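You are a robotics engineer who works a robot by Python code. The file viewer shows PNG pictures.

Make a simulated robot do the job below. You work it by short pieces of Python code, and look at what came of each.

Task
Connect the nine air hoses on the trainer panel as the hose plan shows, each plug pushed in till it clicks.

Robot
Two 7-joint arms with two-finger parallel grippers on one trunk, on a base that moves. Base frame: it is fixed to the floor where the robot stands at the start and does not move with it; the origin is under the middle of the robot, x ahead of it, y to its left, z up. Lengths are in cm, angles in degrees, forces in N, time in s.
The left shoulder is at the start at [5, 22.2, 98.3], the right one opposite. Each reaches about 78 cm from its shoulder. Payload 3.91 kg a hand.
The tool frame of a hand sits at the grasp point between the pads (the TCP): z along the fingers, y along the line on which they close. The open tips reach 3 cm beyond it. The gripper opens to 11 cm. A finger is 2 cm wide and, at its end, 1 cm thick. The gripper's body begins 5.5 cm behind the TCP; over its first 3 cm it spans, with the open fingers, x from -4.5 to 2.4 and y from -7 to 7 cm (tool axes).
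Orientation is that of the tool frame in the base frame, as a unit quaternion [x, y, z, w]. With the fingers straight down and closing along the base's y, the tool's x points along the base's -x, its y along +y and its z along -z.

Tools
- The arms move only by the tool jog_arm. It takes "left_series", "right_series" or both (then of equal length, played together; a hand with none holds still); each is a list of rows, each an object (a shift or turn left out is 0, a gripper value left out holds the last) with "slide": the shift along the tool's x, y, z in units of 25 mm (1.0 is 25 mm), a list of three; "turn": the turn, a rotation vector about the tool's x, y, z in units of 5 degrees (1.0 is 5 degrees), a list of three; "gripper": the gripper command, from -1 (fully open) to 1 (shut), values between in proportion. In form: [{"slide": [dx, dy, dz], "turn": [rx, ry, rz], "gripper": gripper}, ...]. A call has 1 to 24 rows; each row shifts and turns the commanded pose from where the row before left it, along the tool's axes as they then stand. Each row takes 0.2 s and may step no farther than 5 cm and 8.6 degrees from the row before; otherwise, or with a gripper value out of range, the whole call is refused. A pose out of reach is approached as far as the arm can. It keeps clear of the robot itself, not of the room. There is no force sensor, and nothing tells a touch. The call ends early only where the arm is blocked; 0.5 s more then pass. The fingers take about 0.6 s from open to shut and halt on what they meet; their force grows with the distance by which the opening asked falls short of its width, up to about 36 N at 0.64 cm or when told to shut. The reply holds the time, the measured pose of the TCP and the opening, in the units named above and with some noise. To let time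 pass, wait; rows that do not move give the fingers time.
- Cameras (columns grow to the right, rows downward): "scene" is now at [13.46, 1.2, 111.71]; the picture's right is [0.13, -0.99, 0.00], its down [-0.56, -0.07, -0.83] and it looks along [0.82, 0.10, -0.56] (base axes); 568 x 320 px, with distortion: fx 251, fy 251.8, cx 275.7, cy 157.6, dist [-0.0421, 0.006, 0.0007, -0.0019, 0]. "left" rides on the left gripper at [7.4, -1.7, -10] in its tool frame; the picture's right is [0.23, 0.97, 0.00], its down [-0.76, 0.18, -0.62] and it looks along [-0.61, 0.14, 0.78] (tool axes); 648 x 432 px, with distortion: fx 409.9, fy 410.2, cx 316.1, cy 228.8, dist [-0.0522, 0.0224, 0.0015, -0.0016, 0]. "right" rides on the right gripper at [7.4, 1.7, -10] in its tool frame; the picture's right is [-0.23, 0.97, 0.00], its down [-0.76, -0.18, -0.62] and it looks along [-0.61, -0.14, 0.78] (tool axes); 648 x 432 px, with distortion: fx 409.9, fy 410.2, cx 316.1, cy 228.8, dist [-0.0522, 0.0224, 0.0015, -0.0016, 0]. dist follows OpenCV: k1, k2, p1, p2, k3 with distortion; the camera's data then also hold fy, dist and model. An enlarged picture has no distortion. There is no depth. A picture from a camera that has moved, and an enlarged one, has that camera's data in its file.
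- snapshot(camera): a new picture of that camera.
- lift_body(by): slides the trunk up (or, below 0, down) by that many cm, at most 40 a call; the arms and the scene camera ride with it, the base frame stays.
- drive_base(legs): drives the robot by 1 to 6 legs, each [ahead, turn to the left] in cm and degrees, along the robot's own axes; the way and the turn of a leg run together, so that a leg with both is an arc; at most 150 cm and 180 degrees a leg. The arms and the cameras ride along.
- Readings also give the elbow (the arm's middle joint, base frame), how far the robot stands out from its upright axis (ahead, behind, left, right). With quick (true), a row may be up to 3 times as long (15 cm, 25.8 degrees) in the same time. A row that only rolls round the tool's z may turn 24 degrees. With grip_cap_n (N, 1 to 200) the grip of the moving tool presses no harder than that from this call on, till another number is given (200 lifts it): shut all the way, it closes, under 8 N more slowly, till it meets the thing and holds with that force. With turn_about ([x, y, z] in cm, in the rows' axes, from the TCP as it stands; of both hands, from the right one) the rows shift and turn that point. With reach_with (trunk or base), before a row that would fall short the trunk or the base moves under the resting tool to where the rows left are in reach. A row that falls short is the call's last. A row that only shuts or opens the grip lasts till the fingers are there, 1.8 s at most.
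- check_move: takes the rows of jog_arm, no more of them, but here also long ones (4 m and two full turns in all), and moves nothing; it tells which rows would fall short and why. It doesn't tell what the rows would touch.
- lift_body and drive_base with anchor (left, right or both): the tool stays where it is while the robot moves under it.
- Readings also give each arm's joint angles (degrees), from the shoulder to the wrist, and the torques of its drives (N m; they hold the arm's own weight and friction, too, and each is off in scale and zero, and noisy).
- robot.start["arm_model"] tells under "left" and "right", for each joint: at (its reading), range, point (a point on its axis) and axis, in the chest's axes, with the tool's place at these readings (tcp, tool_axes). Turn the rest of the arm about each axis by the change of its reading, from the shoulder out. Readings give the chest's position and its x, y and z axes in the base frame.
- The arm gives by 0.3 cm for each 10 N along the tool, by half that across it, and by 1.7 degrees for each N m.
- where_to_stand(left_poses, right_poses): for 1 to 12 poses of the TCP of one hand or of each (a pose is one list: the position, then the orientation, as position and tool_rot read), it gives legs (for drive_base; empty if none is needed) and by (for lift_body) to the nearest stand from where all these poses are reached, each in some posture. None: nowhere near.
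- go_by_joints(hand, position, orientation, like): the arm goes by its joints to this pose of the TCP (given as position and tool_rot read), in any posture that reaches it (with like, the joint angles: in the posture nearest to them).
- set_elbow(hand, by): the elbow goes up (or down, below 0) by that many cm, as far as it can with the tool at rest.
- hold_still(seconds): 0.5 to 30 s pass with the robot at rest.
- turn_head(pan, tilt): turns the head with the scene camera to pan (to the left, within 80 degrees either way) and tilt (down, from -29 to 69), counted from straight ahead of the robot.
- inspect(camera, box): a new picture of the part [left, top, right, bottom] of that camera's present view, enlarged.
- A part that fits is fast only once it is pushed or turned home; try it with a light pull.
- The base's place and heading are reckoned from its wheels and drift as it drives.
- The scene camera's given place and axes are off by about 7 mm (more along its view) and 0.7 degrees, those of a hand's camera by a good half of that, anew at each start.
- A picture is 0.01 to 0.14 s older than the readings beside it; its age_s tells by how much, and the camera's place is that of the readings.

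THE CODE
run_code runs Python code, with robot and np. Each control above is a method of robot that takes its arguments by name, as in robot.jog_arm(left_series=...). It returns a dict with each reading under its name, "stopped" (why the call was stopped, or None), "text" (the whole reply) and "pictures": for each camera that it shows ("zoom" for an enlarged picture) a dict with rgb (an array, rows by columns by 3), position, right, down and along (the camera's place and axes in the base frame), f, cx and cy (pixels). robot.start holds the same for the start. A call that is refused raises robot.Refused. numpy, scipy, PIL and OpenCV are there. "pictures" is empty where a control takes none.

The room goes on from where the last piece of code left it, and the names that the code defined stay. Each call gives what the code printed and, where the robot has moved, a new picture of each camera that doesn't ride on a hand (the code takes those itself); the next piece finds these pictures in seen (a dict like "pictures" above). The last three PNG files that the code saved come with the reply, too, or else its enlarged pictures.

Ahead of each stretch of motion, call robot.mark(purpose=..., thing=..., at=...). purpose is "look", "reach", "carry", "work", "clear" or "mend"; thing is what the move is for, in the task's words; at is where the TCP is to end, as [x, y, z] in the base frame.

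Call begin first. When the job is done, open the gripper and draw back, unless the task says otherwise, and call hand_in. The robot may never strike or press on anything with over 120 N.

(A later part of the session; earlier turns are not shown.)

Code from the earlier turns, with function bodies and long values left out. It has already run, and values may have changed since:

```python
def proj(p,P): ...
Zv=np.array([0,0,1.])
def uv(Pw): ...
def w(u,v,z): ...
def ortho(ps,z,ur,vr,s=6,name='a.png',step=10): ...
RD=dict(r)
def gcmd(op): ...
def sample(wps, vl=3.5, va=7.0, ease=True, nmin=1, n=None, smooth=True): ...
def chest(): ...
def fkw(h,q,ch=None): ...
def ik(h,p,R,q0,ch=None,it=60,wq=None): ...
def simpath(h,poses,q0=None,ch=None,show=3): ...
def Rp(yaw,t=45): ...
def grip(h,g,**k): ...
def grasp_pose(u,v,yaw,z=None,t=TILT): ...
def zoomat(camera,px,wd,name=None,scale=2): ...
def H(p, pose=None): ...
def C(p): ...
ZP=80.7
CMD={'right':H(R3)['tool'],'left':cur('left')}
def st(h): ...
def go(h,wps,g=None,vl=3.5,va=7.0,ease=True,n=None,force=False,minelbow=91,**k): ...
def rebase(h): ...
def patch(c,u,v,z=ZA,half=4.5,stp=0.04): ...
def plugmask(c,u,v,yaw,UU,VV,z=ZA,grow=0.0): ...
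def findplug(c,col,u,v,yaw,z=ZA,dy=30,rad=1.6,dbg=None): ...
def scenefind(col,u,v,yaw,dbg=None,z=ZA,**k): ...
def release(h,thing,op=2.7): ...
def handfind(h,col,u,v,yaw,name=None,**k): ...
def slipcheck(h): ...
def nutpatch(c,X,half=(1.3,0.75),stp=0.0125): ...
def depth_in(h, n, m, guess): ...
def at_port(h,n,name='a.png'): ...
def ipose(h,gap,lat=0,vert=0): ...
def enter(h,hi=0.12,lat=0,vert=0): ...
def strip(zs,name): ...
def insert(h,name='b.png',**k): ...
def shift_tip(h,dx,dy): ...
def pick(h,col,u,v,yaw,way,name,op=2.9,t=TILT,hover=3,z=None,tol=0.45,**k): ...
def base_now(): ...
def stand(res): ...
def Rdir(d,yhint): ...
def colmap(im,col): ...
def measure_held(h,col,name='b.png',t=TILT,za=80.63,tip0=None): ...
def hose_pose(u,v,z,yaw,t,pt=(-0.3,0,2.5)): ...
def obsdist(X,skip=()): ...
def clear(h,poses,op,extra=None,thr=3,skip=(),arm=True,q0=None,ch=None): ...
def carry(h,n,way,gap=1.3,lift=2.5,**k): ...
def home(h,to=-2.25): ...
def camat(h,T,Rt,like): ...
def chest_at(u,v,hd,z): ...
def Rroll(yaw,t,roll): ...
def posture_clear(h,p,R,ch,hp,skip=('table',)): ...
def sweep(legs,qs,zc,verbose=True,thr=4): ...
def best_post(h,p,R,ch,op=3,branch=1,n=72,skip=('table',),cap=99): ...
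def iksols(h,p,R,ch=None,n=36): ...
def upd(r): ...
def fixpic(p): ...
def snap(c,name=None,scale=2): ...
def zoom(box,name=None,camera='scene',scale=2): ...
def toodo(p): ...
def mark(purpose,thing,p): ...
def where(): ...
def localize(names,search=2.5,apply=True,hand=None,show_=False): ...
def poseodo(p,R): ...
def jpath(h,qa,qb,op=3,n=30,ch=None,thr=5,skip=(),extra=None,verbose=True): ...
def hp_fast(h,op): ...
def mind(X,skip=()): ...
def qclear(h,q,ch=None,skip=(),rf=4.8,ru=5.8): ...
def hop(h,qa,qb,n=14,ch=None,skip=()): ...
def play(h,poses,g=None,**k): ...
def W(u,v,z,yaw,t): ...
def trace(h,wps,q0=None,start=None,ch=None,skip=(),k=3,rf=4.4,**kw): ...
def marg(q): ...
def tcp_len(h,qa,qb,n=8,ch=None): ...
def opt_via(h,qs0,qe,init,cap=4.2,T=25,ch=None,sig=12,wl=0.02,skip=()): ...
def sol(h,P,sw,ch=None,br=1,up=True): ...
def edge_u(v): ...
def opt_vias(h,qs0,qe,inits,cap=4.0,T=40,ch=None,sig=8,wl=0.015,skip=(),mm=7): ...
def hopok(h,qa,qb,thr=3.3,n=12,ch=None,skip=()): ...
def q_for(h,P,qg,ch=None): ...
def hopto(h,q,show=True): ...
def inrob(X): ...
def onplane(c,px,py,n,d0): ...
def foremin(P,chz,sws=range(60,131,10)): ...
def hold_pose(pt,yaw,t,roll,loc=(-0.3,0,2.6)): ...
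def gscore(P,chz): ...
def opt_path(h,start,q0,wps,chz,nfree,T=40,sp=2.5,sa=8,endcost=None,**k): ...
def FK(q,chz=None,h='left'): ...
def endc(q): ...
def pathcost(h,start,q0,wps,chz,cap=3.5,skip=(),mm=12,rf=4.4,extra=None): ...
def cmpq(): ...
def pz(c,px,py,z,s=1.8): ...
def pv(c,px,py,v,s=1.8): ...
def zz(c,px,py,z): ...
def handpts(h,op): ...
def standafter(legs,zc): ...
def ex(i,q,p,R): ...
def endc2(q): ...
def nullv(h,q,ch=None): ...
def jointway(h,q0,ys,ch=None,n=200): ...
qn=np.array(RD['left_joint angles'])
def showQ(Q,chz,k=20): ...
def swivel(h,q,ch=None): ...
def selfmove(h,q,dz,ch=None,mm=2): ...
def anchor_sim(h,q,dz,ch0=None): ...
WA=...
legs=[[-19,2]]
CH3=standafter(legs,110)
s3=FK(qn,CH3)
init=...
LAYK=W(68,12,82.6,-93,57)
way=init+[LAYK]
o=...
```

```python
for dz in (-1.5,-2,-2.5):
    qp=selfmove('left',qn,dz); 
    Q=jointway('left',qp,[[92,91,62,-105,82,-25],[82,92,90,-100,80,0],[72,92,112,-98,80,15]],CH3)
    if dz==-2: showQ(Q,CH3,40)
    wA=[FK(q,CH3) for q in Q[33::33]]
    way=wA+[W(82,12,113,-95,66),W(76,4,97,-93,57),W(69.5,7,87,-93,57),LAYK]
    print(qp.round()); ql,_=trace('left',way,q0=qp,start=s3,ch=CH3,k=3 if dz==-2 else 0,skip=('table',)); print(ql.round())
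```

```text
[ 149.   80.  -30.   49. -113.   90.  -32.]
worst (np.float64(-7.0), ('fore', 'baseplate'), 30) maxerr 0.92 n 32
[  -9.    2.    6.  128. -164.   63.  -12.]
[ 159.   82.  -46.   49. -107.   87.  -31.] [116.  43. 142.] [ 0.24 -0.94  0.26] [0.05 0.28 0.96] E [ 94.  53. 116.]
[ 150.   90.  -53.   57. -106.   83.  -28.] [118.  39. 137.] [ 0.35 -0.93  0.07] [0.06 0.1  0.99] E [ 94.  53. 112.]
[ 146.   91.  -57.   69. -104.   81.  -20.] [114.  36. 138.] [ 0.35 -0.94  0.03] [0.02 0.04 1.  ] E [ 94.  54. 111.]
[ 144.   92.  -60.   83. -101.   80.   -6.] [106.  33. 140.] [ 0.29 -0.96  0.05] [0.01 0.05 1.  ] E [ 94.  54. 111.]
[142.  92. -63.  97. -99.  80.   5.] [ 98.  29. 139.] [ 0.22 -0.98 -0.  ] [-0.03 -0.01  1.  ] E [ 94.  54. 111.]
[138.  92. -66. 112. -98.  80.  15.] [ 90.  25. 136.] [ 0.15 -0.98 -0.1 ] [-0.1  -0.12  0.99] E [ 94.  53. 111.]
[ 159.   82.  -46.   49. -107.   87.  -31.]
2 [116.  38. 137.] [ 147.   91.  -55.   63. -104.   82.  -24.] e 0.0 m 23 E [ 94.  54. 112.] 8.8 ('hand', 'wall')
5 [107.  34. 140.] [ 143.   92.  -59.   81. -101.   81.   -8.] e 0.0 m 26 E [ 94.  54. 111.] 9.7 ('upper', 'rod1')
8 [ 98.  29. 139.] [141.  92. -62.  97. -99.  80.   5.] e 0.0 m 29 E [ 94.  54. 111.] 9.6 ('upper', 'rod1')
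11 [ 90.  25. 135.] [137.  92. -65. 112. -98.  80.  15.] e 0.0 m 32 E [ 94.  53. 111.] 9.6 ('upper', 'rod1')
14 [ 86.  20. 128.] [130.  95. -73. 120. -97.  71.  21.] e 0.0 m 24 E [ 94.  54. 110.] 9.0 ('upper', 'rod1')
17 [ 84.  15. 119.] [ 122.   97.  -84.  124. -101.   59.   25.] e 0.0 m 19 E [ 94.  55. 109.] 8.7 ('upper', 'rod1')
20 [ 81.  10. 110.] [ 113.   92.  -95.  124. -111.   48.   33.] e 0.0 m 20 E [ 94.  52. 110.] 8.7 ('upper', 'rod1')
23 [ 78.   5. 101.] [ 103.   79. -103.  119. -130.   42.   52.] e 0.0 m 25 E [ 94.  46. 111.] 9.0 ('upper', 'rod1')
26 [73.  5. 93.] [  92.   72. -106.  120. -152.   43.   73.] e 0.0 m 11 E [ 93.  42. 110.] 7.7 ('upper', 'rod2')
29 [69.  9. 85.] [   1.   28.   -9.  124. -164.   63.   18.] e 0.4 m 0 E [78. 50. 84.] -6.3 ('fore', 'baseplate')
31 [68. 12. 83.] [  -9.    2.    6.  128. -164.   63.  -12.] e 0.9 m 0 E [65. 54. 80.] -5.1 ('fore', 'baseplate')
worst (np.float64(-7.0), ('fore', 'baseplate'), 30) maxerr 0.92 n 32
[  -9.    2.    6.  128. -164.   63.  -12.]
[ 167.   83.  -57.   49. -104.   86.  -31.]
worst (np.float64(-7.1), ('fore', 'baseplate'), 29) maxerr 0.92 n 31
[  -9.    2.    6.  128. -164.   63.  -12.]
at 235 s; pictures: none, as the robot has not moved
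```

```python
qp=selfmove('left',qn,-2); Q=jointway('left',qp,[[92,91,62,-105,82,-25],[82,92,90,-100,80,0],[72,92,112,-98,80,15]],CH3); wA=[FK(q,CH3) for q in Q[33::33]]
for (u,v,yaw) in [(72,0,-100),(72,0,-120),(74,4,-130),(76,6,-140),(78,8,-150),(74,8,-150),(78,4,-120),(80,8,-130)]:
    d=np.array([np.cos(np.radians(yaw)),np.sin(np.radians(yaw))])
    way=wA+[W(83,12,113,-97,68),W((u+82)/2,v-4,98,(yaw-97)/2,58),W(u+d[0]*2,v+d[1]*2,87,yaw,57),W(u,v,82.6,yaw,57)]
    ps=sample([s3]+way); o=simpath('left',ps,qp,CH3,show=0); c=min((qclear('left',a[0],CH3,('table',)) for a in o),key=lambda a:a[0])
    print((u,v,yaw),o[-1][0].round(),uv(o[-1][2][3]).round(),'m %d'%min(marg(a[0]) for a in o[3:]),round(c[0],1),c[1])
```

```text
(72, 0, -100) [  65.   60.  -91.  100. -163.   29.   69.] [ 90.  38. 103.] m 1 2.9 ('upper', 'rod2')
(72, 0, -120) [  80.   60. -110.   91.  -85.    5.  -12.] [ 90.  37. 107.] m 19 6.2 ('upper', 'rod2')
(74, 4, -130) [ 65.  68. -90.  91. -46.  19. -63.] [ 92.  41. 105.] m 20 2.8 ('upper', 'rod2')
(76, 6, -140) [ 67.  70. -93.  86. -29.  33. -85.] [ 92.  42. 105.] m 20 3.3 ('upper', 'rod2')
(78, 8, -150) [ 72.  70. -99.  79. -22.  47. -97.] [ 92.  42. 106.] m 20 4.1 ('upper', 'rod2')
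(74, 8, -150) [ 71.  69. -97.  86. -27.  40. -92.] [ 92.  41. 106.] m 20 3.8 ('hand', 'baseplate')
(78, 4, -120) [ 67.  72. -93.  93. -52.  12. -52.] [ 93.  43. 105.] m 19 3.5 ('upper', 'rod2')
(80, 8, -130) [ 69.  77. -97.  91. -24.  25. -86.] [ 93.  45. 107.] m 20 3.1 ('hand', 'baseplate')
at 235 s; pictures: none, as the robot has not moved
```

```python
mark('carry','black hose from behind the panel to the front of the table',w(78.8,8.3,82.6))
r=upd(robot.lift_body(by=9)); print(r['stopped']); where()
if not r['stopped']:
    snap('scene','a.png',2)
    r=upd(robot.drive_base(legs=legs)); print(r['stopped']); where()
    snap('scene','b.png',2); print(np.round(RD['left_joint angles']),RD['left_opening'])
```

```text
None
base [42.77 35.92] heading -88.2 chest z 109.8 [44.5, 29.3, 77.9, 53.9]
None
base [41.53 54.4 ] heading -86.6 chest z 109.9 [44.5, 29.3, 77.9, 53.9]
[ 140.   74.   -7.   49. -128.   95.  -36.] 1.35
at 241 s; pictures: scene, a.png, b.png
```

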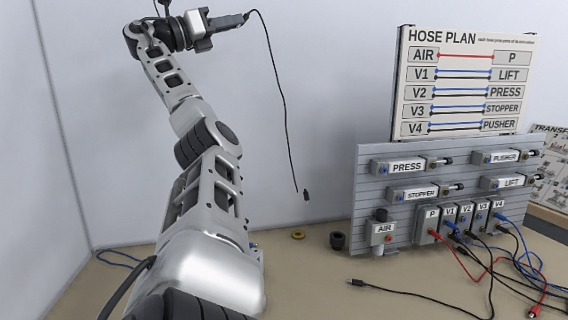

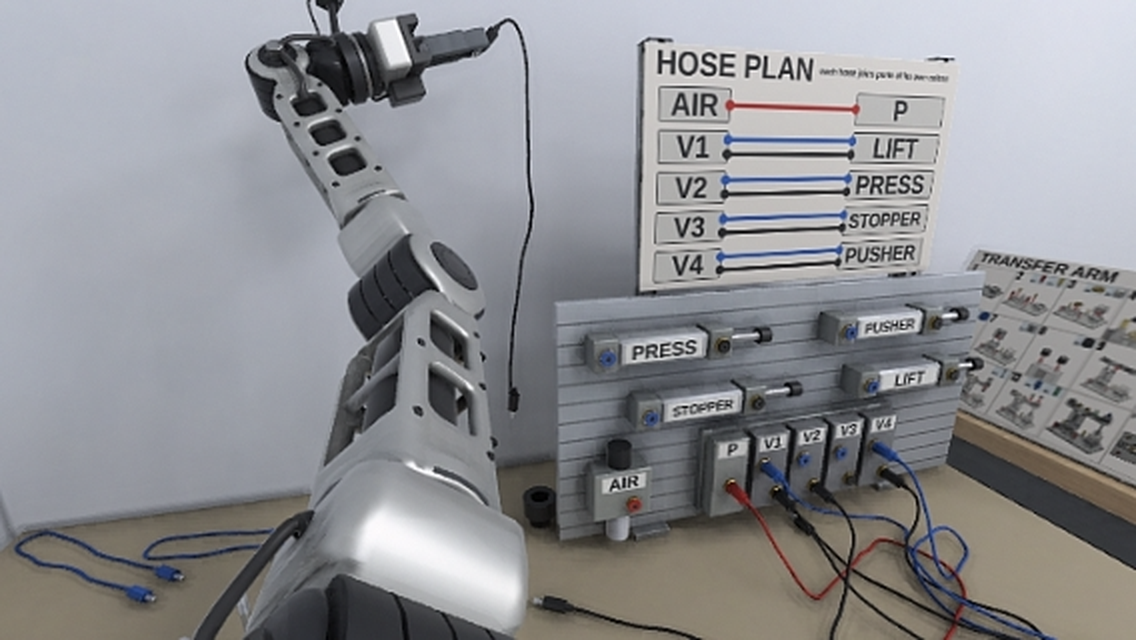

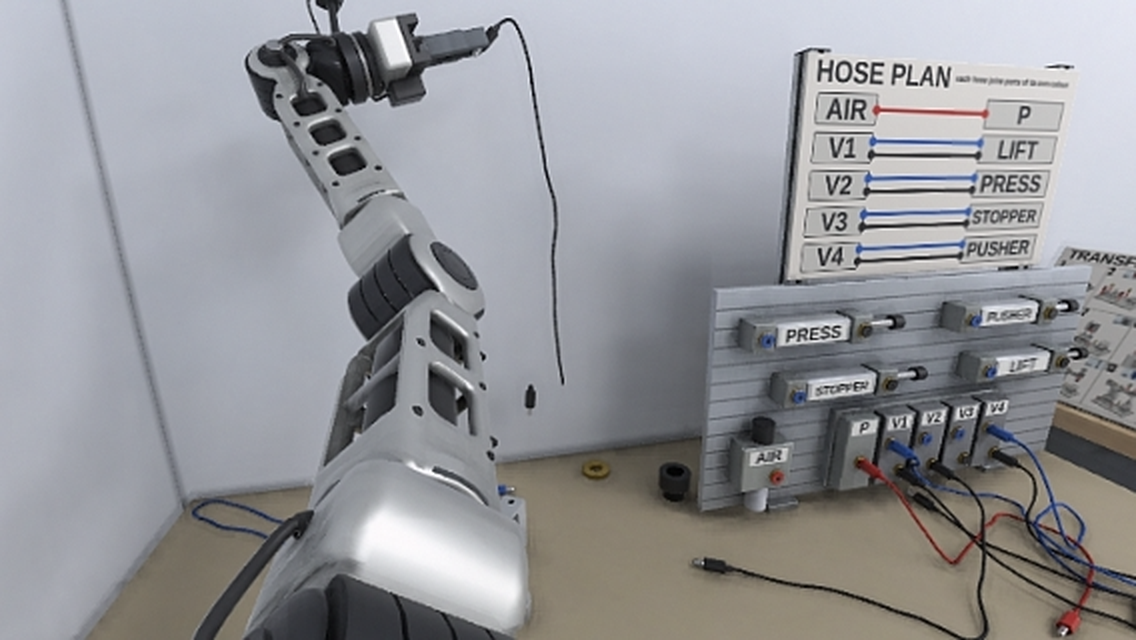

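```python
p=localize(['air','stop_b','press_b','pusher_b'],apply=True); rebase('left'); rebase('right')
qn=np.array(RD['left_joint angles']); print('expect',selfmove('left',qn,-2).round())
r=upd(robot.set_elbow(hand='left',by=-2)); print(r['stopped'],np.round(RD['left_joint angles']),uv(RD['left_elbow'])); st('left'); where()
snap('scene','a.png',2);
```

```text
air [-0.   -0.31 -0.09] r 0.388 rms 0.003 n 90
stop_b [-0.   -0.79 -0.01] r 0.394 rms 0.005 n 90
press_b [ 0.   -0.8   0.02] r 0.393 rms 0.004 n 90
pusher_b [ 0.   -1.04 -0.1 ] r 0.396 rms 0.004 n 90
fix uv [0.34 0.07] turn 0.17 dz -0.19 rms 1.64 sd [0.21 0.2  0.18 0.06]
base [41.87 54.47] heading -86.4 chest z 109.9 [44.5, 29.3, 77.9, 53.9]
expect [ 157.   82.  -42.   49. -108.   87.  -32.]
None [ 149.   80.  -30.   49. -113.   90.  -32.] [ 93.53  51.23 115.73]
left cmd [115.91  42.29 141.71] dev [ 0.07  0.03 -0.02] [-0.17 -0.18 -0.08] op 1.35 q [ 149.   80.  -30.   49. -113.   90.  -32.] tq [-0.51, -13.68, -1.53, 3.41, 0.56, -0.76, -0.09] t 251.4
base [41.95 54.37] heading -86.5 chest z 109.9 [44.5, 29.3, 77.9, 53.9]
at 252 s; pictures: scene, a.png
```

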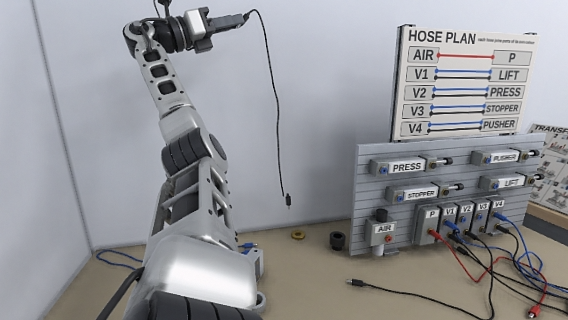

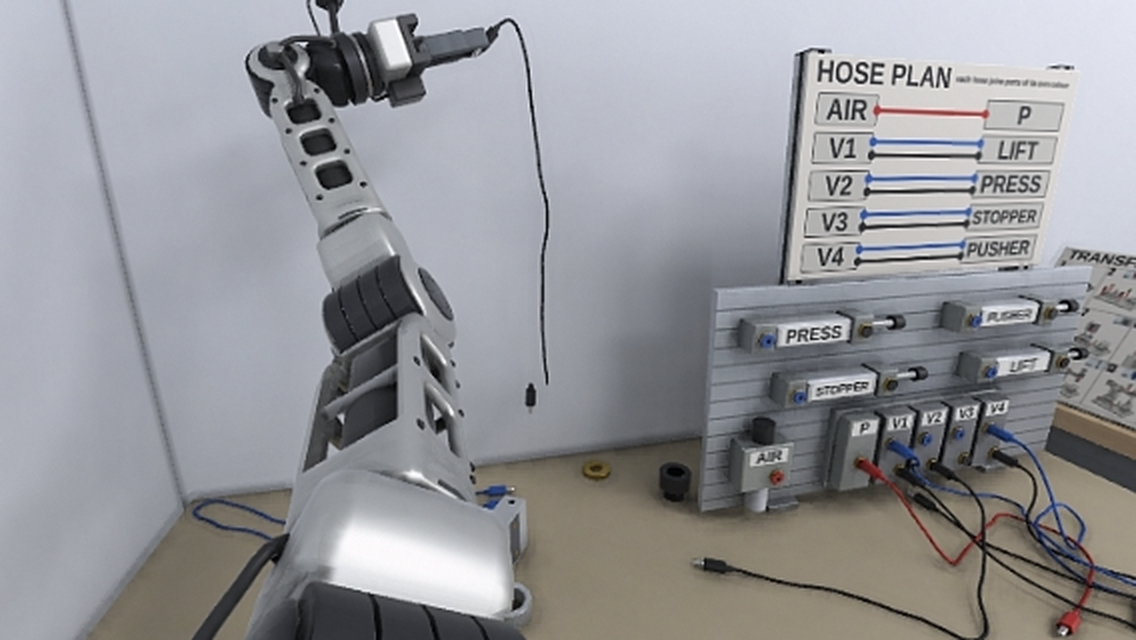

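```python
qp=np.array(RD['left_joint angles']); CH=chest()
Q=jointway('left',qp,[[96,92,60,-105,83,-26],[86,94,90,-100,80,0],[80,94,116,-98,78,12]],CH); showQ(Q,CH,33)
wA=[FK(q,CH) for q in Q[22::22]]
KP=hold_pose(w(77,7,80.78),-145,57,0,(-0.35,0,2.75))
layK=[W(87,15,117,-100,72),W(83,3,102,-115,60),W(77.5,3,91,-136,57),(KP[0]+w(-0.6,-0.5,2.5),KP[1]),KP]
ql,_=trace('left',wA+layK,k=3,skip=('table',))
for dz in (-1.5,1.5):
    chz=(CH[0]+dz*Zv,CH[1]); ql,_=trace('left',wA+layK,k=0,ch=chz,q0=ik('left',*CMD['left'],qp,chz)[0],skip=('table',)); print(ql.round())
```

```text
[ 149.   80.  -30.   49. -113.   90.  -32.] [116.  42. 142.] [ 0.23 -0.94  0.26] [0.05 0.28 0.96] E [ 94.  51. 116.]
[ 138.   88.  -34.   54. -108.   85.  -30.] [118.  41. 137.] [ 0.33 -0.93  0.12] [0.08 0.16 0.98] E [ 94.  53. 113.]
[ 134.   92.  -39.   61. -105.   83.  -25.] [117.  40. 136.] [ 0.37 -0.93  0.07] [0.06 0.1  0.99] E [ 94.  54. 111.]
[ 132.   93.  -41.   73. -102.   81.  -15.] [112.  38. 139.] [ 0.35 -0.93  0.08] [0.05 0.1  0.99] E [ 94.  54. 111.]
[ 131.   94.  -43.   86. -100.   80.   -3.] [105.  35. 141.] [ 0.3  -0.95  0.1 ] [0.02 0.11 0.99] E [ 94.  54. 111.]
[129.  94. -46. 100. -99.  79.   6.] [ 97.  32. 141.] [ 0.24 -0.97  0.09] [-0.07  0.08  0.99] E [ 94.  54. 111.]
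[128.  94. -47. 116. -98.  78.  12.] [ 88.  30. 139.] [ 0.15 -0.99  0.07] [-0.22  0.04  0.97] E [ 94.  54. 111.]
[128.  94. -48. 116. -98.  78.  12.] [ 88.  30. 139.] [ 0.15 -0.99  0.07] [-0.22  0.04  0.97] E [ 94.  54. 111.]
2 [117.  40. 136.] [ 131.   93.  -37.   62. -104.   82.  -25.] e 0.0 m 32 E [ 94.  54. 111.] 8.0 ('hand', 'wall')
5 [108.  36. 140.] [ 128.   94.  -40.   81. -101.   81.   -7.] e 0.0 m 34 E [ 94.  54. 111.] 9.4 ('upper', 'rod1')
8 [ 98.  33. 141.] [127.  94. -43.  98. -99.  79.   4.] e 0.0 m 35 E [ 94.  54. 111.] 9.4 ('upper', 'rod1')
11 [ 88.  30. 139.] [125.  94. -45. 115. -98.  78.  12.] e 0.0 m 28 E [ 94.  54. 111.] 9.4 ('upper', 'rod1')
14 [ 88.  25. 133.] [119. 100. -54. 118. -91.  68.  12.] e 0.0 m 26 E [ 94.  57. 109.] 9.1 ('upper', 'rod1')
17 [ 88.  19. 123.] [112. 106. -69. 119. -85.  53.   7.] e 0.0 m 24 E [ 93.  59. 108.] 8.6 ('upper', 'tool')
20 [ 86.  12. 114.] [106. 100. -82. 114. -81.  43.  -2.] e 0.0 m 29 E [ 94.  56. 109.] 9.0 ('upper', 'rod1')
23 [ 84.   5. 106.] [ 99.  86. -91. 102. -75.  36. -15.] e 0.0 m 41 E [ 94.  49. 111.] 8.0 ('hand', 'press')
26 [81.  3. 98.] [ 89.  78. -94.  94. -55.  34. -42.] e 0.0 m 50 E [ 94.  45. 110.] 7.1 ('hand', 'press')
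29 [78.  4. 89.] [ 75.  73. -91.  86. -37.  39. -74.] e 0.0 m 55 E [ 93.  42. 107.] 5.2 ('upper', 'rod2')
32 [79.  8. 83.] [ 64.  73. -90.  83. -27.  42. -93.] e 0.0 m 57 E [ 93.  43. 105.] 3.5 ('upper', 'rod2')
worst (np.float64(3.5), ('upper', 'rod2'), 32) maxerr 0.01 n 33
worst (np.float64(2.3), ('upper', 'rod2'), 32) maxerr 0.01 n 33
[ 64.  75. -87.  84. -30.  43. -89.]
worst (np.float64(4.5), ('upper', 'rod2'), 32) maxerr 0.01 n 33
[ 63.  72. -91.  81. -24.  42. -96.]
at 252 s; pictures: none, as the robot has not moved
```

```python
go('left',wA+layK[:2],vl=3.8); st('left'); cmpq()
snap('scene','a.png',2); snap('left','b.png',1.5);
```

```text
left cmd [ 83.   3. 102.] dev [ 0.11  0.19 -0.01] [-0.05 -0.06 -0.26] op 1.35 q [ 92.  82. -90.  98. -69.  34. -24.] tq [8.3, 0.73, 5.77, 0.09, 0.07, -0.86, -0.01] t 260.4
sim [ 96.  82. -94.  97. -68.  34. -24.] real [ 92.  82. -90.  98. -69.  34. -24.] chest z 110.2
at 260 s; pictures: scene, a.png, b.png
```

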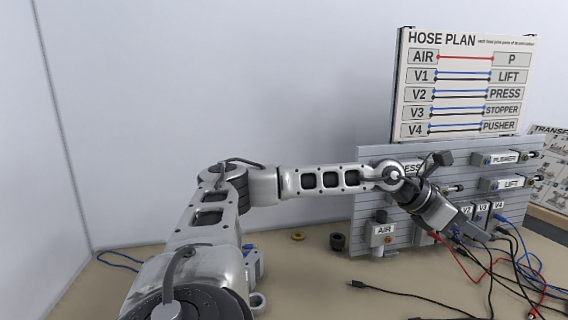

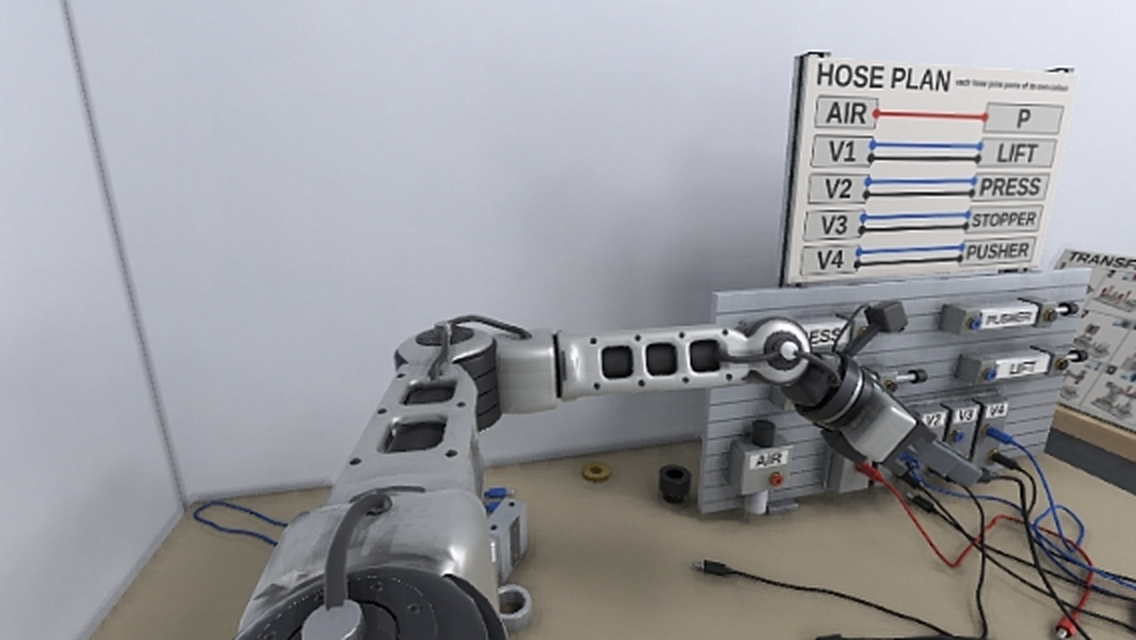

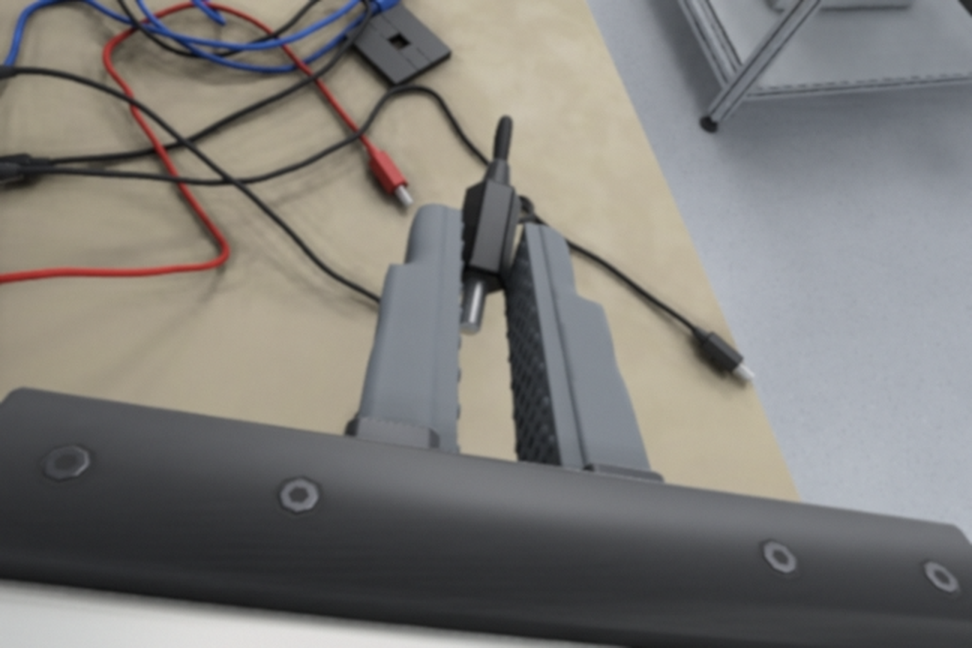

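```python
r=upd(robot.turn_head(pan=52,tilt=32)); S21=snap('scene','a.png',2); c=C(S21)
zs=[c]+[C(zoomat('scene',proj(c,w(u,v,80)),170)) for (u,v) in [(88,15),(75,-5),(72,12)]]
ortho(zs,80.3,(56,104),(-30,40),s=12,name='b.png',step=5);
```

```text
at 262 s; pictures: scene, a.png, b.png
```

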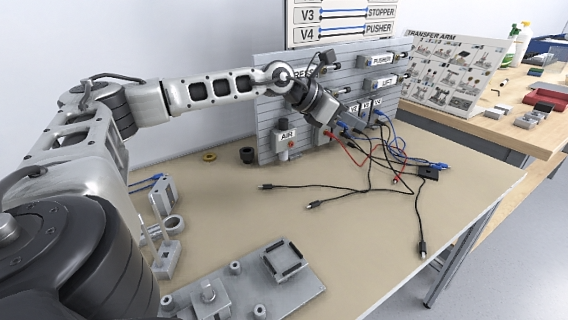

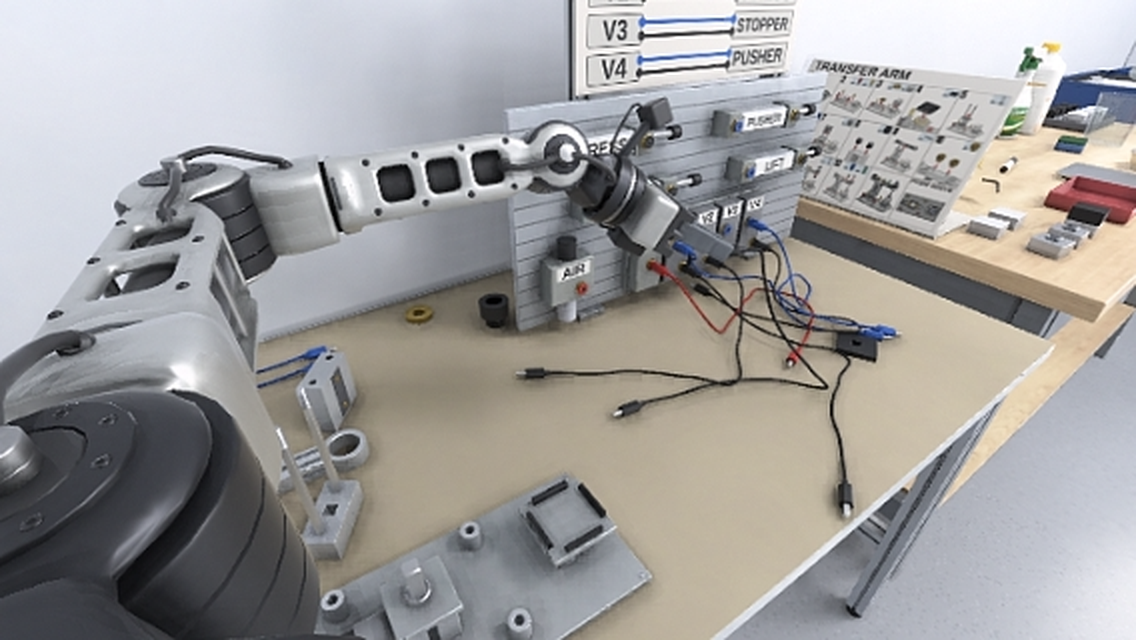

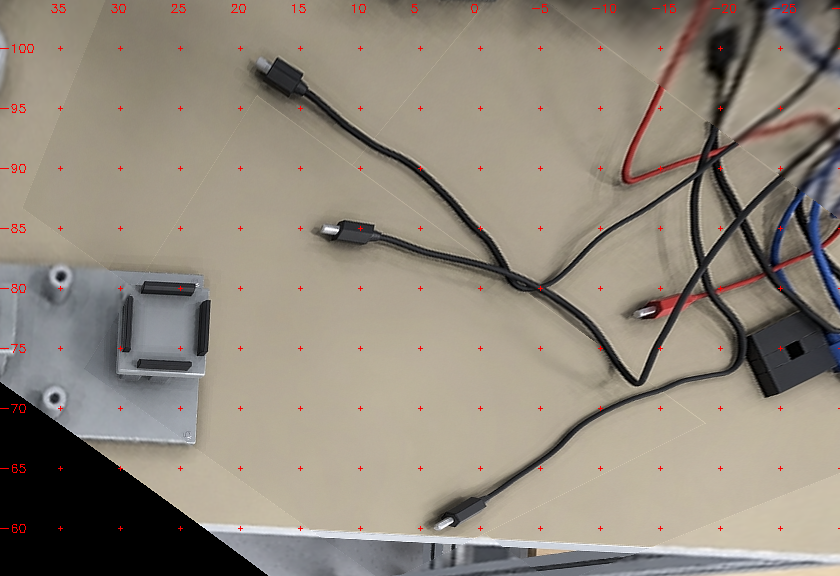

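```python
for (u,v,yaw) in [(71,8,-135),(71,7,-140),(72,9,-140),(70,6,-135)]:
    KP=hold_pose(w(u,v,80.85),yaw,57,0,(-0.35,0,2.75))
    way=[W(77,3.5,92,(yaw*2-115)/3,58),(KP[0]+w(0,-0.5,2.5),KP[1]),KP]
    ql,_=trace('left',way,k=0,skip=('table',)); print((u,v,yaw),ql.round(),qclear('left',ql,skip=('table','rod2')))
```

```text
worst (np.float64(0.6), ('hand', 'baseplate'), 8) maxerr 0.00 n 9
(71, 8, -135) [ 63.  76. -92. 103. -41.  18. -72.] (np.float64(0.5532754731138425), ('hand', 'baseplate'))
worst (np.float64(2.2), ('hand', 'baseplate'), 7) maxerr 0.00 n 8
(71, 7, -140) [ 63.  73. -90.  97. -37.  25. -78.] (np.float64(2.1524498548186024), ('hand', 'baseplate'))
worst (np.float64(0.2), ('hand', 'baseplate'), 8) maxerr 0.00 n 9
(72, 9, -140) [ 62.  77. -90. 100. -34.  26. -82.] (np.float64(0.15247082716005522), ('hand', 'baseplate'))
worst (np.float64(2.6), ('hand', 'baseplate'), 7) maxerr 0.00 n 8
(70, 6, -135) [ 64.  72. -92. 100. -45.  18. -67.] (np.float64(2.553225946355983), ('hand', 'baseplate'))
at 262 s; pictures: none, as the robot has not moved
```

```python
KP=hold_pose(w(71,6.5,80.85),-138,57,0,(-0.35,0,2.75))
mark('carry','black hose from behind the panel to the front of the table',KP[0])
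go('left',[W(77,3.5,92,-130,58),(KP[0]+w(0,-0.5,2.5),KP[1]),KP]); st('left')
release('left','black hose')
snap('scene','a.png',2); snap('left','b.png',1.3);
```

```text
left cmd [72.57  7.92 82.64] dev [ 0.1   0.26 -0.01] [-0.34  0.05 -0.16] op 1.35 q [ 66.  74. -93.  98. -36.  23. -77.] tq [7.62, 3.41, 4.27, 0.98, 0.06, -0.41, -0.04] t 263.5
at 266 s; pictures: scene, a.png, b.png
```

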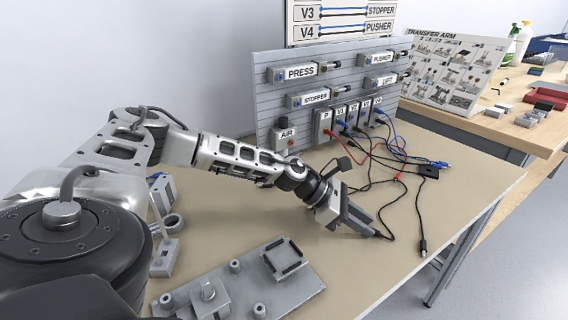

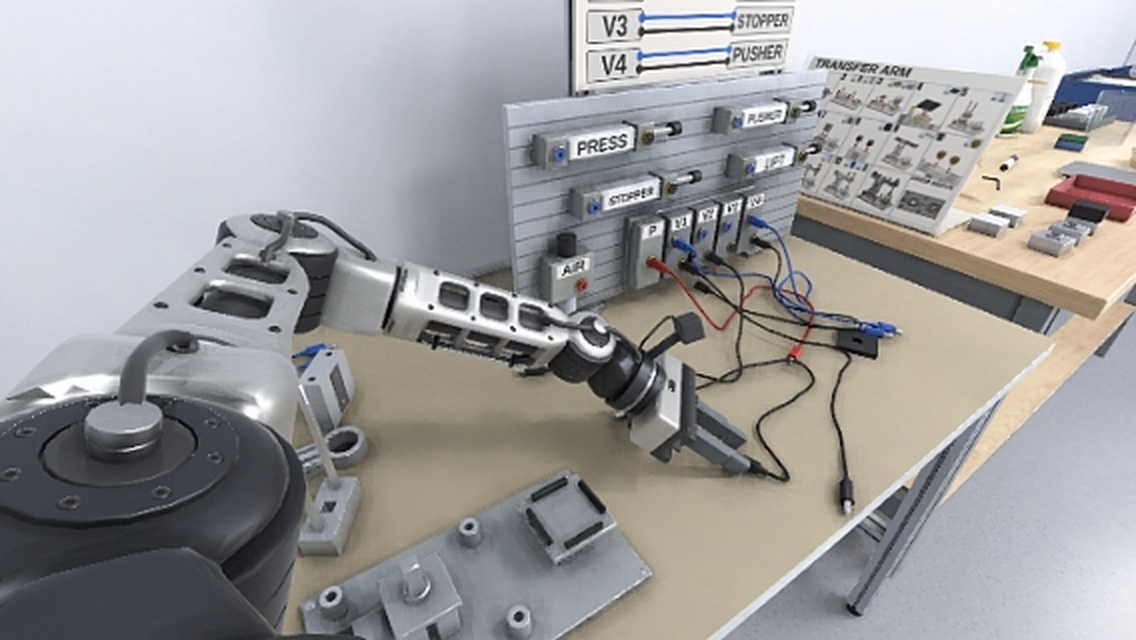

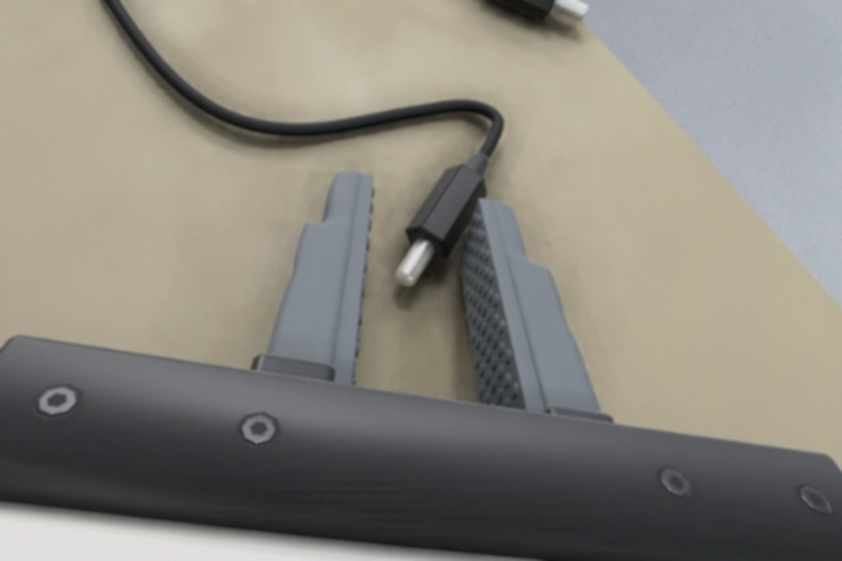

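```python
for t2 in (20,30,36):
    g2=grasp_pose(111.5,64.3,-123,ZP,t2)
    way=[(CMD['left'][0]+w(2,2,6),CMD['left'][1]),W(88,24,100,-130,45),W(103,46,101,-124,t2),(g2[0]+w(-1,-2,9),g2[1]),(g2[0]+3*Zv,g2[1]),g2]
    ql,_=trace('left',way,k=4 if t2==30 else 0,skip=('table',)); print(t2,ql.round())
```

```text
worst (np.float64(2.6), ('hand', 'baseplate'), 0) maxerr 0.00 n 26
20 [ 102.  131. -103.   47.  -76.   92. -121.]
3 [77. 13. 93.] [ 82.  91. -94. 110. -51.  37. -55.] e 0.0 m 34 E [ 94.  51. 109.] 7.0 ('fore', 'rod2')
7 [ 86.  22. 100.] [ 89. 110. -83. 112. -54.  62. -50.] e 0.0 m 32 E [ 92.  61. 110.] 9.1 ('upper', 'tool')
11 [ 95.  33. 101.] [ 89. 124. -79. 105. -53.  80. -60.] e 0.0 m 22 E [ 89.  68. 110.] 7.4 ('hand', 'rod2')
15 [102.  45. 101.] [ 87. 133. -76.  90. -57.  95. -75.] e 0.0 m 13 E [ 86.  71. 111.] 8.8 ('hand', 'rod2')
19 [109.  58.  97.] [  88.  135.  -82.   65.  -62.  104. -102.] e 0.0 m 11 E [ 86.  72. 111.] 8.4 ('upper', 'tool')
23 [112.  65.  87.] [ 101.  124. -100.   29.  -69.  104. -129.] e 0.0 m 11 E [ 89.  67. 107.] 5.8 ('upper', 'tool')
25 [112.  65.  83.] [ 109.  121. -108.   21.  -72.  102. -135.] e 0.0 m 13 E [ 90.  65. 105.] 4.5 ('upper', 'tool')
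worst (np.float64(2.6), ('hand', 'baseplate'), 0) maxerr 0.02 n 26
30 [ 109.  121. -108.   21.  -72.  102. -135.]
worst (np.float64(2.6), ('hand', 'baseplate'), 0) maxerr 1.04 n 26
36 [ 115.  117. -106.    8.  -76.  107. -141.]
at 266 s; pictures: none, as the robot has not moved
```

```python
t2=22; g2=grasp_pose(111.5,64.3,-123,ZP,t2)
WL2=[(CMD['left'][0]+w(2,2,6),CMD['left'][1]),W(88,24,100,-130,45),W(103,46,101,-124,28),(g2[0]+w(-1,-2,9),g2[1])]
q2,_=trace('left',WL2+[(g2[0]+3*Zv,g2[1]),g2],k=0,skip=('table',))
BP=grasp_pose(77,3,-105,80.8,t2)
carryB=[(g2[0]+w(0.5,-1,6),g2[1]),W(113,53,106,-110,42),W(114,39,126,-92,68),W(113,29,137,-85,86),W(99,28,126,-92,66),W(86,22,108,-100,40),W(79,11,93,-105,26),(BP[0]+w(0,0.5,2.5),BP[1]),BP]
q3,_=trace('left',carryB,q0=q2,start=g2,k=3,skip=('table',))
g1=grasp_pose(116.0,41.26,-97,ZP,50)
WL1=[(BP[0]+w(1,2,7),BP[1]),W(92,22,100,-100,36),W(110,36,100,-97,45),(g1[0]+w(0,0,8),g1[1]),(g1[0]+3*Zv,g1[1]),g1]
q4,_=trace('left',WL1,q0=q3,start=BP,k=3,skip=('table',))
```

```text
worst (np.float64(2.6), ('hand', 'baseplate'), 0) maxerr 0.00 n 26
2 [113.  63.  92.] [  92.  129.  -90.   45.  -69.  101. -116.] e 0.0 m 13 E [ 88.  69. 109.] 7.1 ('hand', 'wall')
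5 [113.  57. 101.] [  85.  125.  -75.   45.  -61.  108. -100.] e 0.0 m 6 E [ 89.  68. 112.] 6.7 ('hand', 'wall')
8 [113.  51. 109.] [ 79. 122. -60.  44. -52. 108. -82.] e 0.0 m 6 E [ 90.  66. 114.] 6.8 ('hand', 'wall')
11 [114.  45. 118.] [ 70. 118. -42.  43. -47. 102. -67.] e 0.0 m 12 E [ 90.  64. 116.] 7.3 ('hand', 'wall')
14 [114.  39. 126.] [ 58. 116. -26.  45. -43.  89. -53.] e 0.0 m 25 E [ 91.  62. 118.] 8.4 ('hand', 'wall')
17 [113.  31. 136.] [ 36. 116.  -6.  43. -36.  73. -46.] e 0.0 m 31 E [ 91.  58. 121.] 9.3 ('hand', 'wall')
20 [110.  28. 135.] [ 44. 116. -13.  59. -40.  66. -38.] e 0.0 m 30 E [ 91.  60. 120.] 12.8 ('hand', 'wall')
23 [100.  28. 127.] [ 65. 126. -35.  92. -44.  61. -26.] e 0.0 m 21 E [ 88.  67. 118.] 12.2 ('upper', 'tool')
26 [ 93.  26. 119.] [ 63. 130. -40. 110. -47.  56. -19.] e 0.0 m 17 E [ 87.  68. 119.] 12.5 ('upper', 'tool')
29 [ 87.  23. 110.] [ 51. 127. -39. 121. -55.  50. -10.] e 0.0 m 19 E [ 88.  65. 122.] 13.5 ('upper', 'tool')
32 [ 83.  18. 102.] [ 27. 118. -27. 124. -70.  45.   4.] e 0.0 m 20 E [ 91.  57. 122.] 14.4 ('upper', 'tool')
35 [79. 12. 94.] [-22. 115.  11. 115. -81.  42.  16.] e 0.0 m 28 E [ 92.  46. 121.] 12.2 ('hand', 'baseplate')
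38 [77.  5. 87.] [-54. 132.  26.  96. -72.  33.  13.] e 0.0 m 11 E [ 87.  35. 120.] 11.9 ('hand', 'baseplate')
40 [77.  4. 84.] [-61. 134.  28.  92. -72.  29.  12.] e 0.0 m 4 E [ 86.  32. 119.] 11.5 ('hand', 'baseplate')
worst (np.float64(5.5), ('upper', 'tool'), 0) maxerr 0.02 n 41
2 [79.  6. 91.] [-45. 127.  25. 100. -71.  40.  11.] e 0.0 m 20 E [ 89.  38. 122.] 13.3 ('hand', 'baseplate')
5 [84. 13. 97.] [ -7. 103.   6. 112. -83.  56.   9.] e 0.0 m 31 E [ 94.  50. 116.] 11.5 ('hand', 'press')
8 [ 91.  21. 100.] [ 41. 120. -48. 115. -61.  44. -17.] e 0.0 m 27 E [ 90.  60. 121.] 10.3 ('hand', 'press')
11 [ 99.  28. 100.] [ 58. 126. -68. 105. -48.  48. -43.] e 0.0 m 21 E [ 89.  66. 119.] 10.0 ('hand', 'rod2')
14 [108.  34. 100.] [ 69. 126. -79.  86. -39.  59. -62.] e 0.0 m 21 E [ 89.  67. 116.] 11.1 ('hand', 'block')
17 [114.  41.  96.] [ 80. 122. -92.  64. -33.  70. -81.] e 0.0 m 24 E [ 90.  66. 112.] 6.8 ('hand', 'block')
20 [116.  43.  87.] [  98.  116. -118.   48.  -26.   71.  -98.] e 0.0 m 28 E [ 91.  64. 107.] 3.6 ('hand', 'block')
22 [116.  43.  83.] [ 108.  114. -131.   42.  -24.   71. -102.] e 0.0 m 16 E [ 91.  63. 105.] 1.5 ('hand', 'block')
worst (np.float64(1.5), ('hand', 'block'), 22) maxerr 0.01 n 23
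at 266 s; pictures: none, as the robot has not moved
```

```python
mark('reach','far blue hose',g2[0])
go('left',WL2,g=gcmd(2.8)); st('left'); cmpq()
L9=snap('left','a.png',1.8); c=H(L9)
for a in [(111.5,64.3,-123),(114.6,62.5,-123)]: print(handfind('left','b',*a,name='b.png'))
```

```text
left cmd [110.91  62.93  92.42] dev [-0.02 -0.07 -0.14] [-0.3   0.2   0.06] op 2.74 q [  89.  134.  -90.   56.  -68.   99. -113.] tq [-7.24, 0.98, 3.81, 0.31, 0.22, -0.01, -0.09] t 270.9
sim [  90.  134.  -89.   56.  -70.   99. -112.] real [  89.  134.  -90.   56.  -68.   99. -113.] chest z 109.6
(array([ 112.32,   63.84, -117.  ]), 0.4316178262233734)
(array([ 115.42,   61.8 , -125.  ]), 0.8313488960266113)
at 271 s; pictures: scene, a.png, b.png
```

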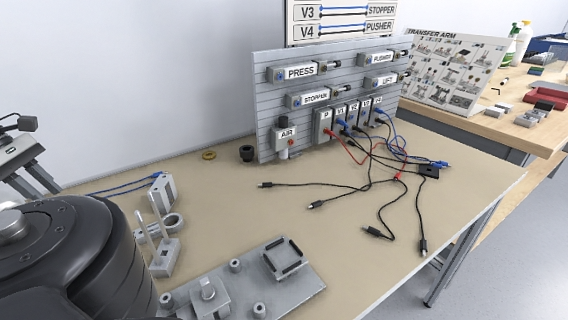

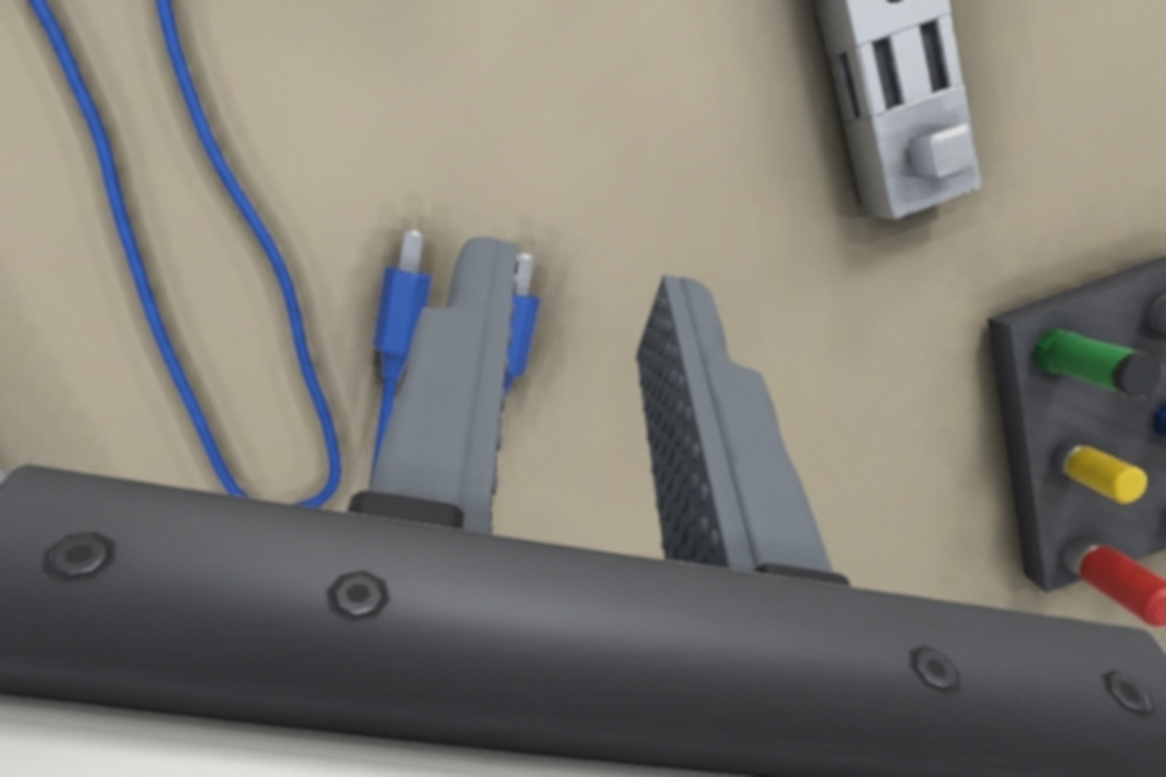

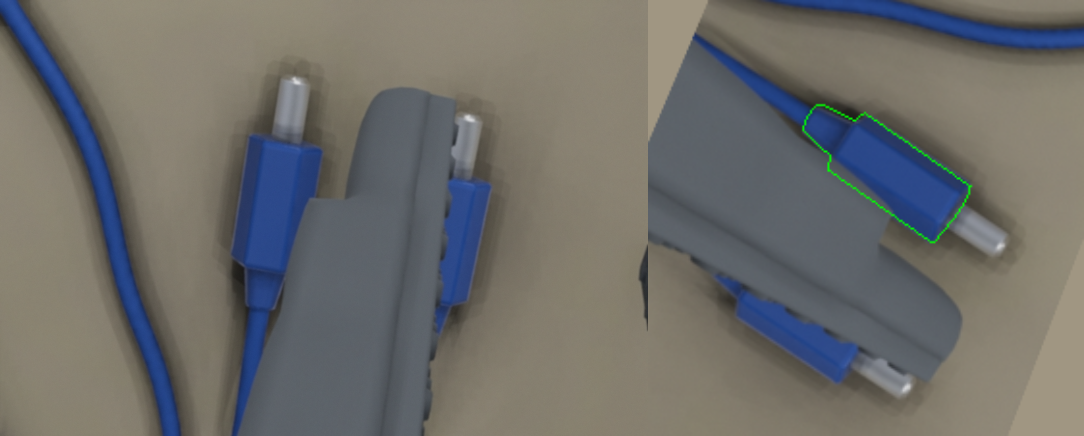

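```python
ta=pz(c,414,233,80.6); tb=pz(c,525,257,80.6); pc=np.array([115.42,61.8])+(tb-ta)[:2]; print(ta,tb,pc)
g2=grasp_pose(pc[0],pc[1],-125,80.75,t2); print(sorted((g2[1]@np.array([x_,0,3])+g2[0])[2].round(2) for x_ in(-1,1)))
wp=[(g2[0]+2.5*Zv,g2[1]),g2]; trace('left',wp,k=0,skip=('table',))
go('left',wp); st('left')
res=handfind('left','b',pc[0],pc[1],-125,name='a.png'); print(res)
d=res[0][:2]-pc
if res[1]>0.5 and np.linalg.norm(d)<0.7: grip('left',1); print(RD['left_opening']); snap('left','b.png',1.3)
```

```text
[114.   59.7  80.6] [111.1  61.7  80.6] [112.52  63.8 ]
[np.float64(80.31), np.float64(81.06)]
worst (np.float64(5.1), ('upper', 'tool'), 3) maxerr 0.01 n 4
left cmd [112.95  64.42  83.47] dev [ 0.14 -0.05 -0.05] [-0.39 -0.12  0.05] op 2.74 q [ 102.  126. -107.   38.  -71.   93. -127.] tq [-5.95, -3.04, 2.55, -0.02, 0.25, 0.22, -0.17] t 272.1
(array([ 112.5,   63.7, -124. ]), 0.8478655219078064)
1.33
at 273 s; pictures: scene, a.png, b.png
```

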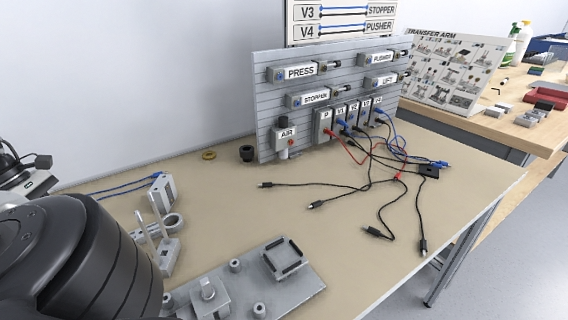

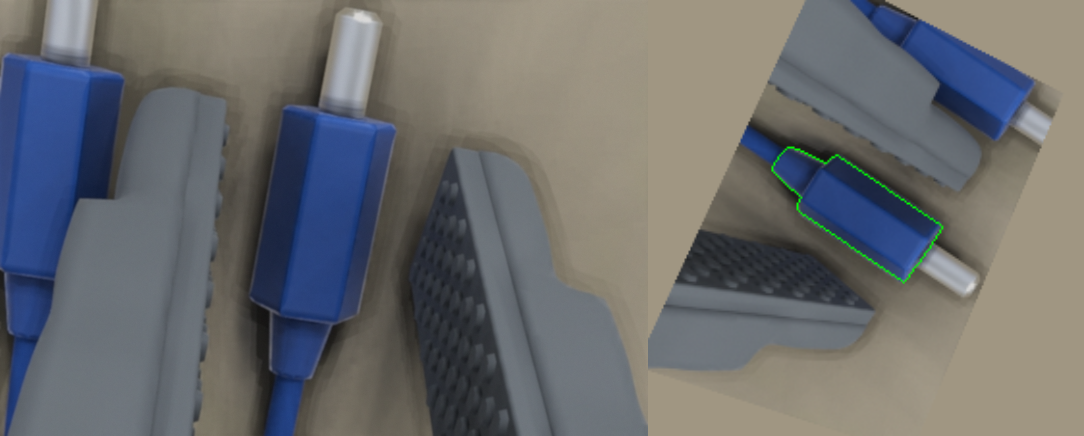

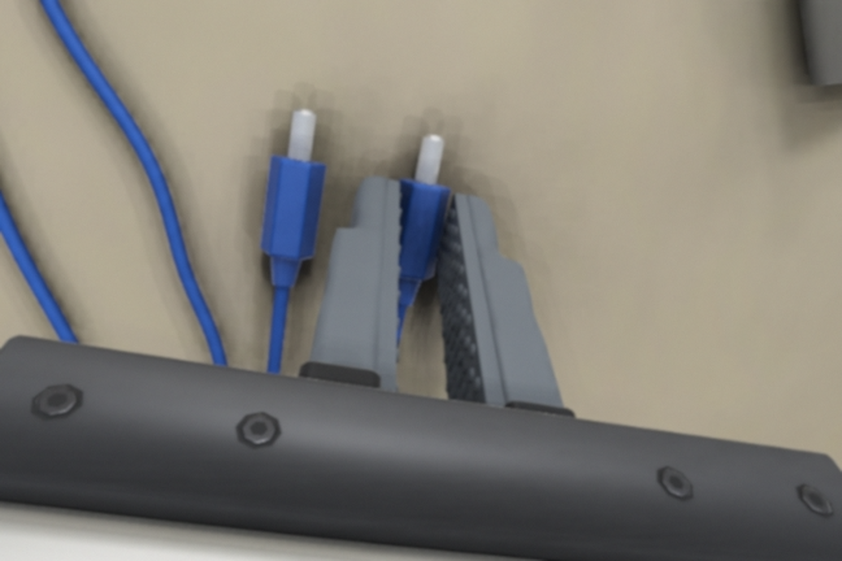

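```python
BP=grasp_pose(78,8,-100,80.82,t2)
carryB=[(g2[0]+w(0,-1,6),g2[1]),W(112.5,54,106,-110,44),W(113,41,126,-92,70),W(112.5,30,138,-85,86),W(99,28,126,-92,66),W(86,23,108,-98,40),W(79.5,14,93,-100,26),(BP[0]+w(0,0.5,2.5),BP[1]),BP]
trace('left',carryB,k=0,skip=('table',))
mark('carry','far blue hose to the front of the table',BP[0])
r=upd(robot.turn_head(pan=70,tilt=22))
go('left',carryB[:4]); st('left'); cmpq()
snap('scene','a.png',2);
```

```text
worst (np.float64(5.9), ('upper', 'tool'), 0) maxerr 0.02 n 41
left cmd [112.5  30.  138. ] dev [ 0.08 -0.28  0.17] [-0.35 -0.22 -0.28] op 1.33 q [ 36. 119. -10.  47. -28.  64. -46.] tq [0.69, 12.61, 3.24, 0.03, 0.5, -0.83, -0.1] t 278.3
sim [ 37. 118.  -9.  48. -31.  64. -45.] real [ 36. 119. -10.  47. -28.  64. -46.] chest z 109.8
at 279 s; pictures: scene, a.png
```

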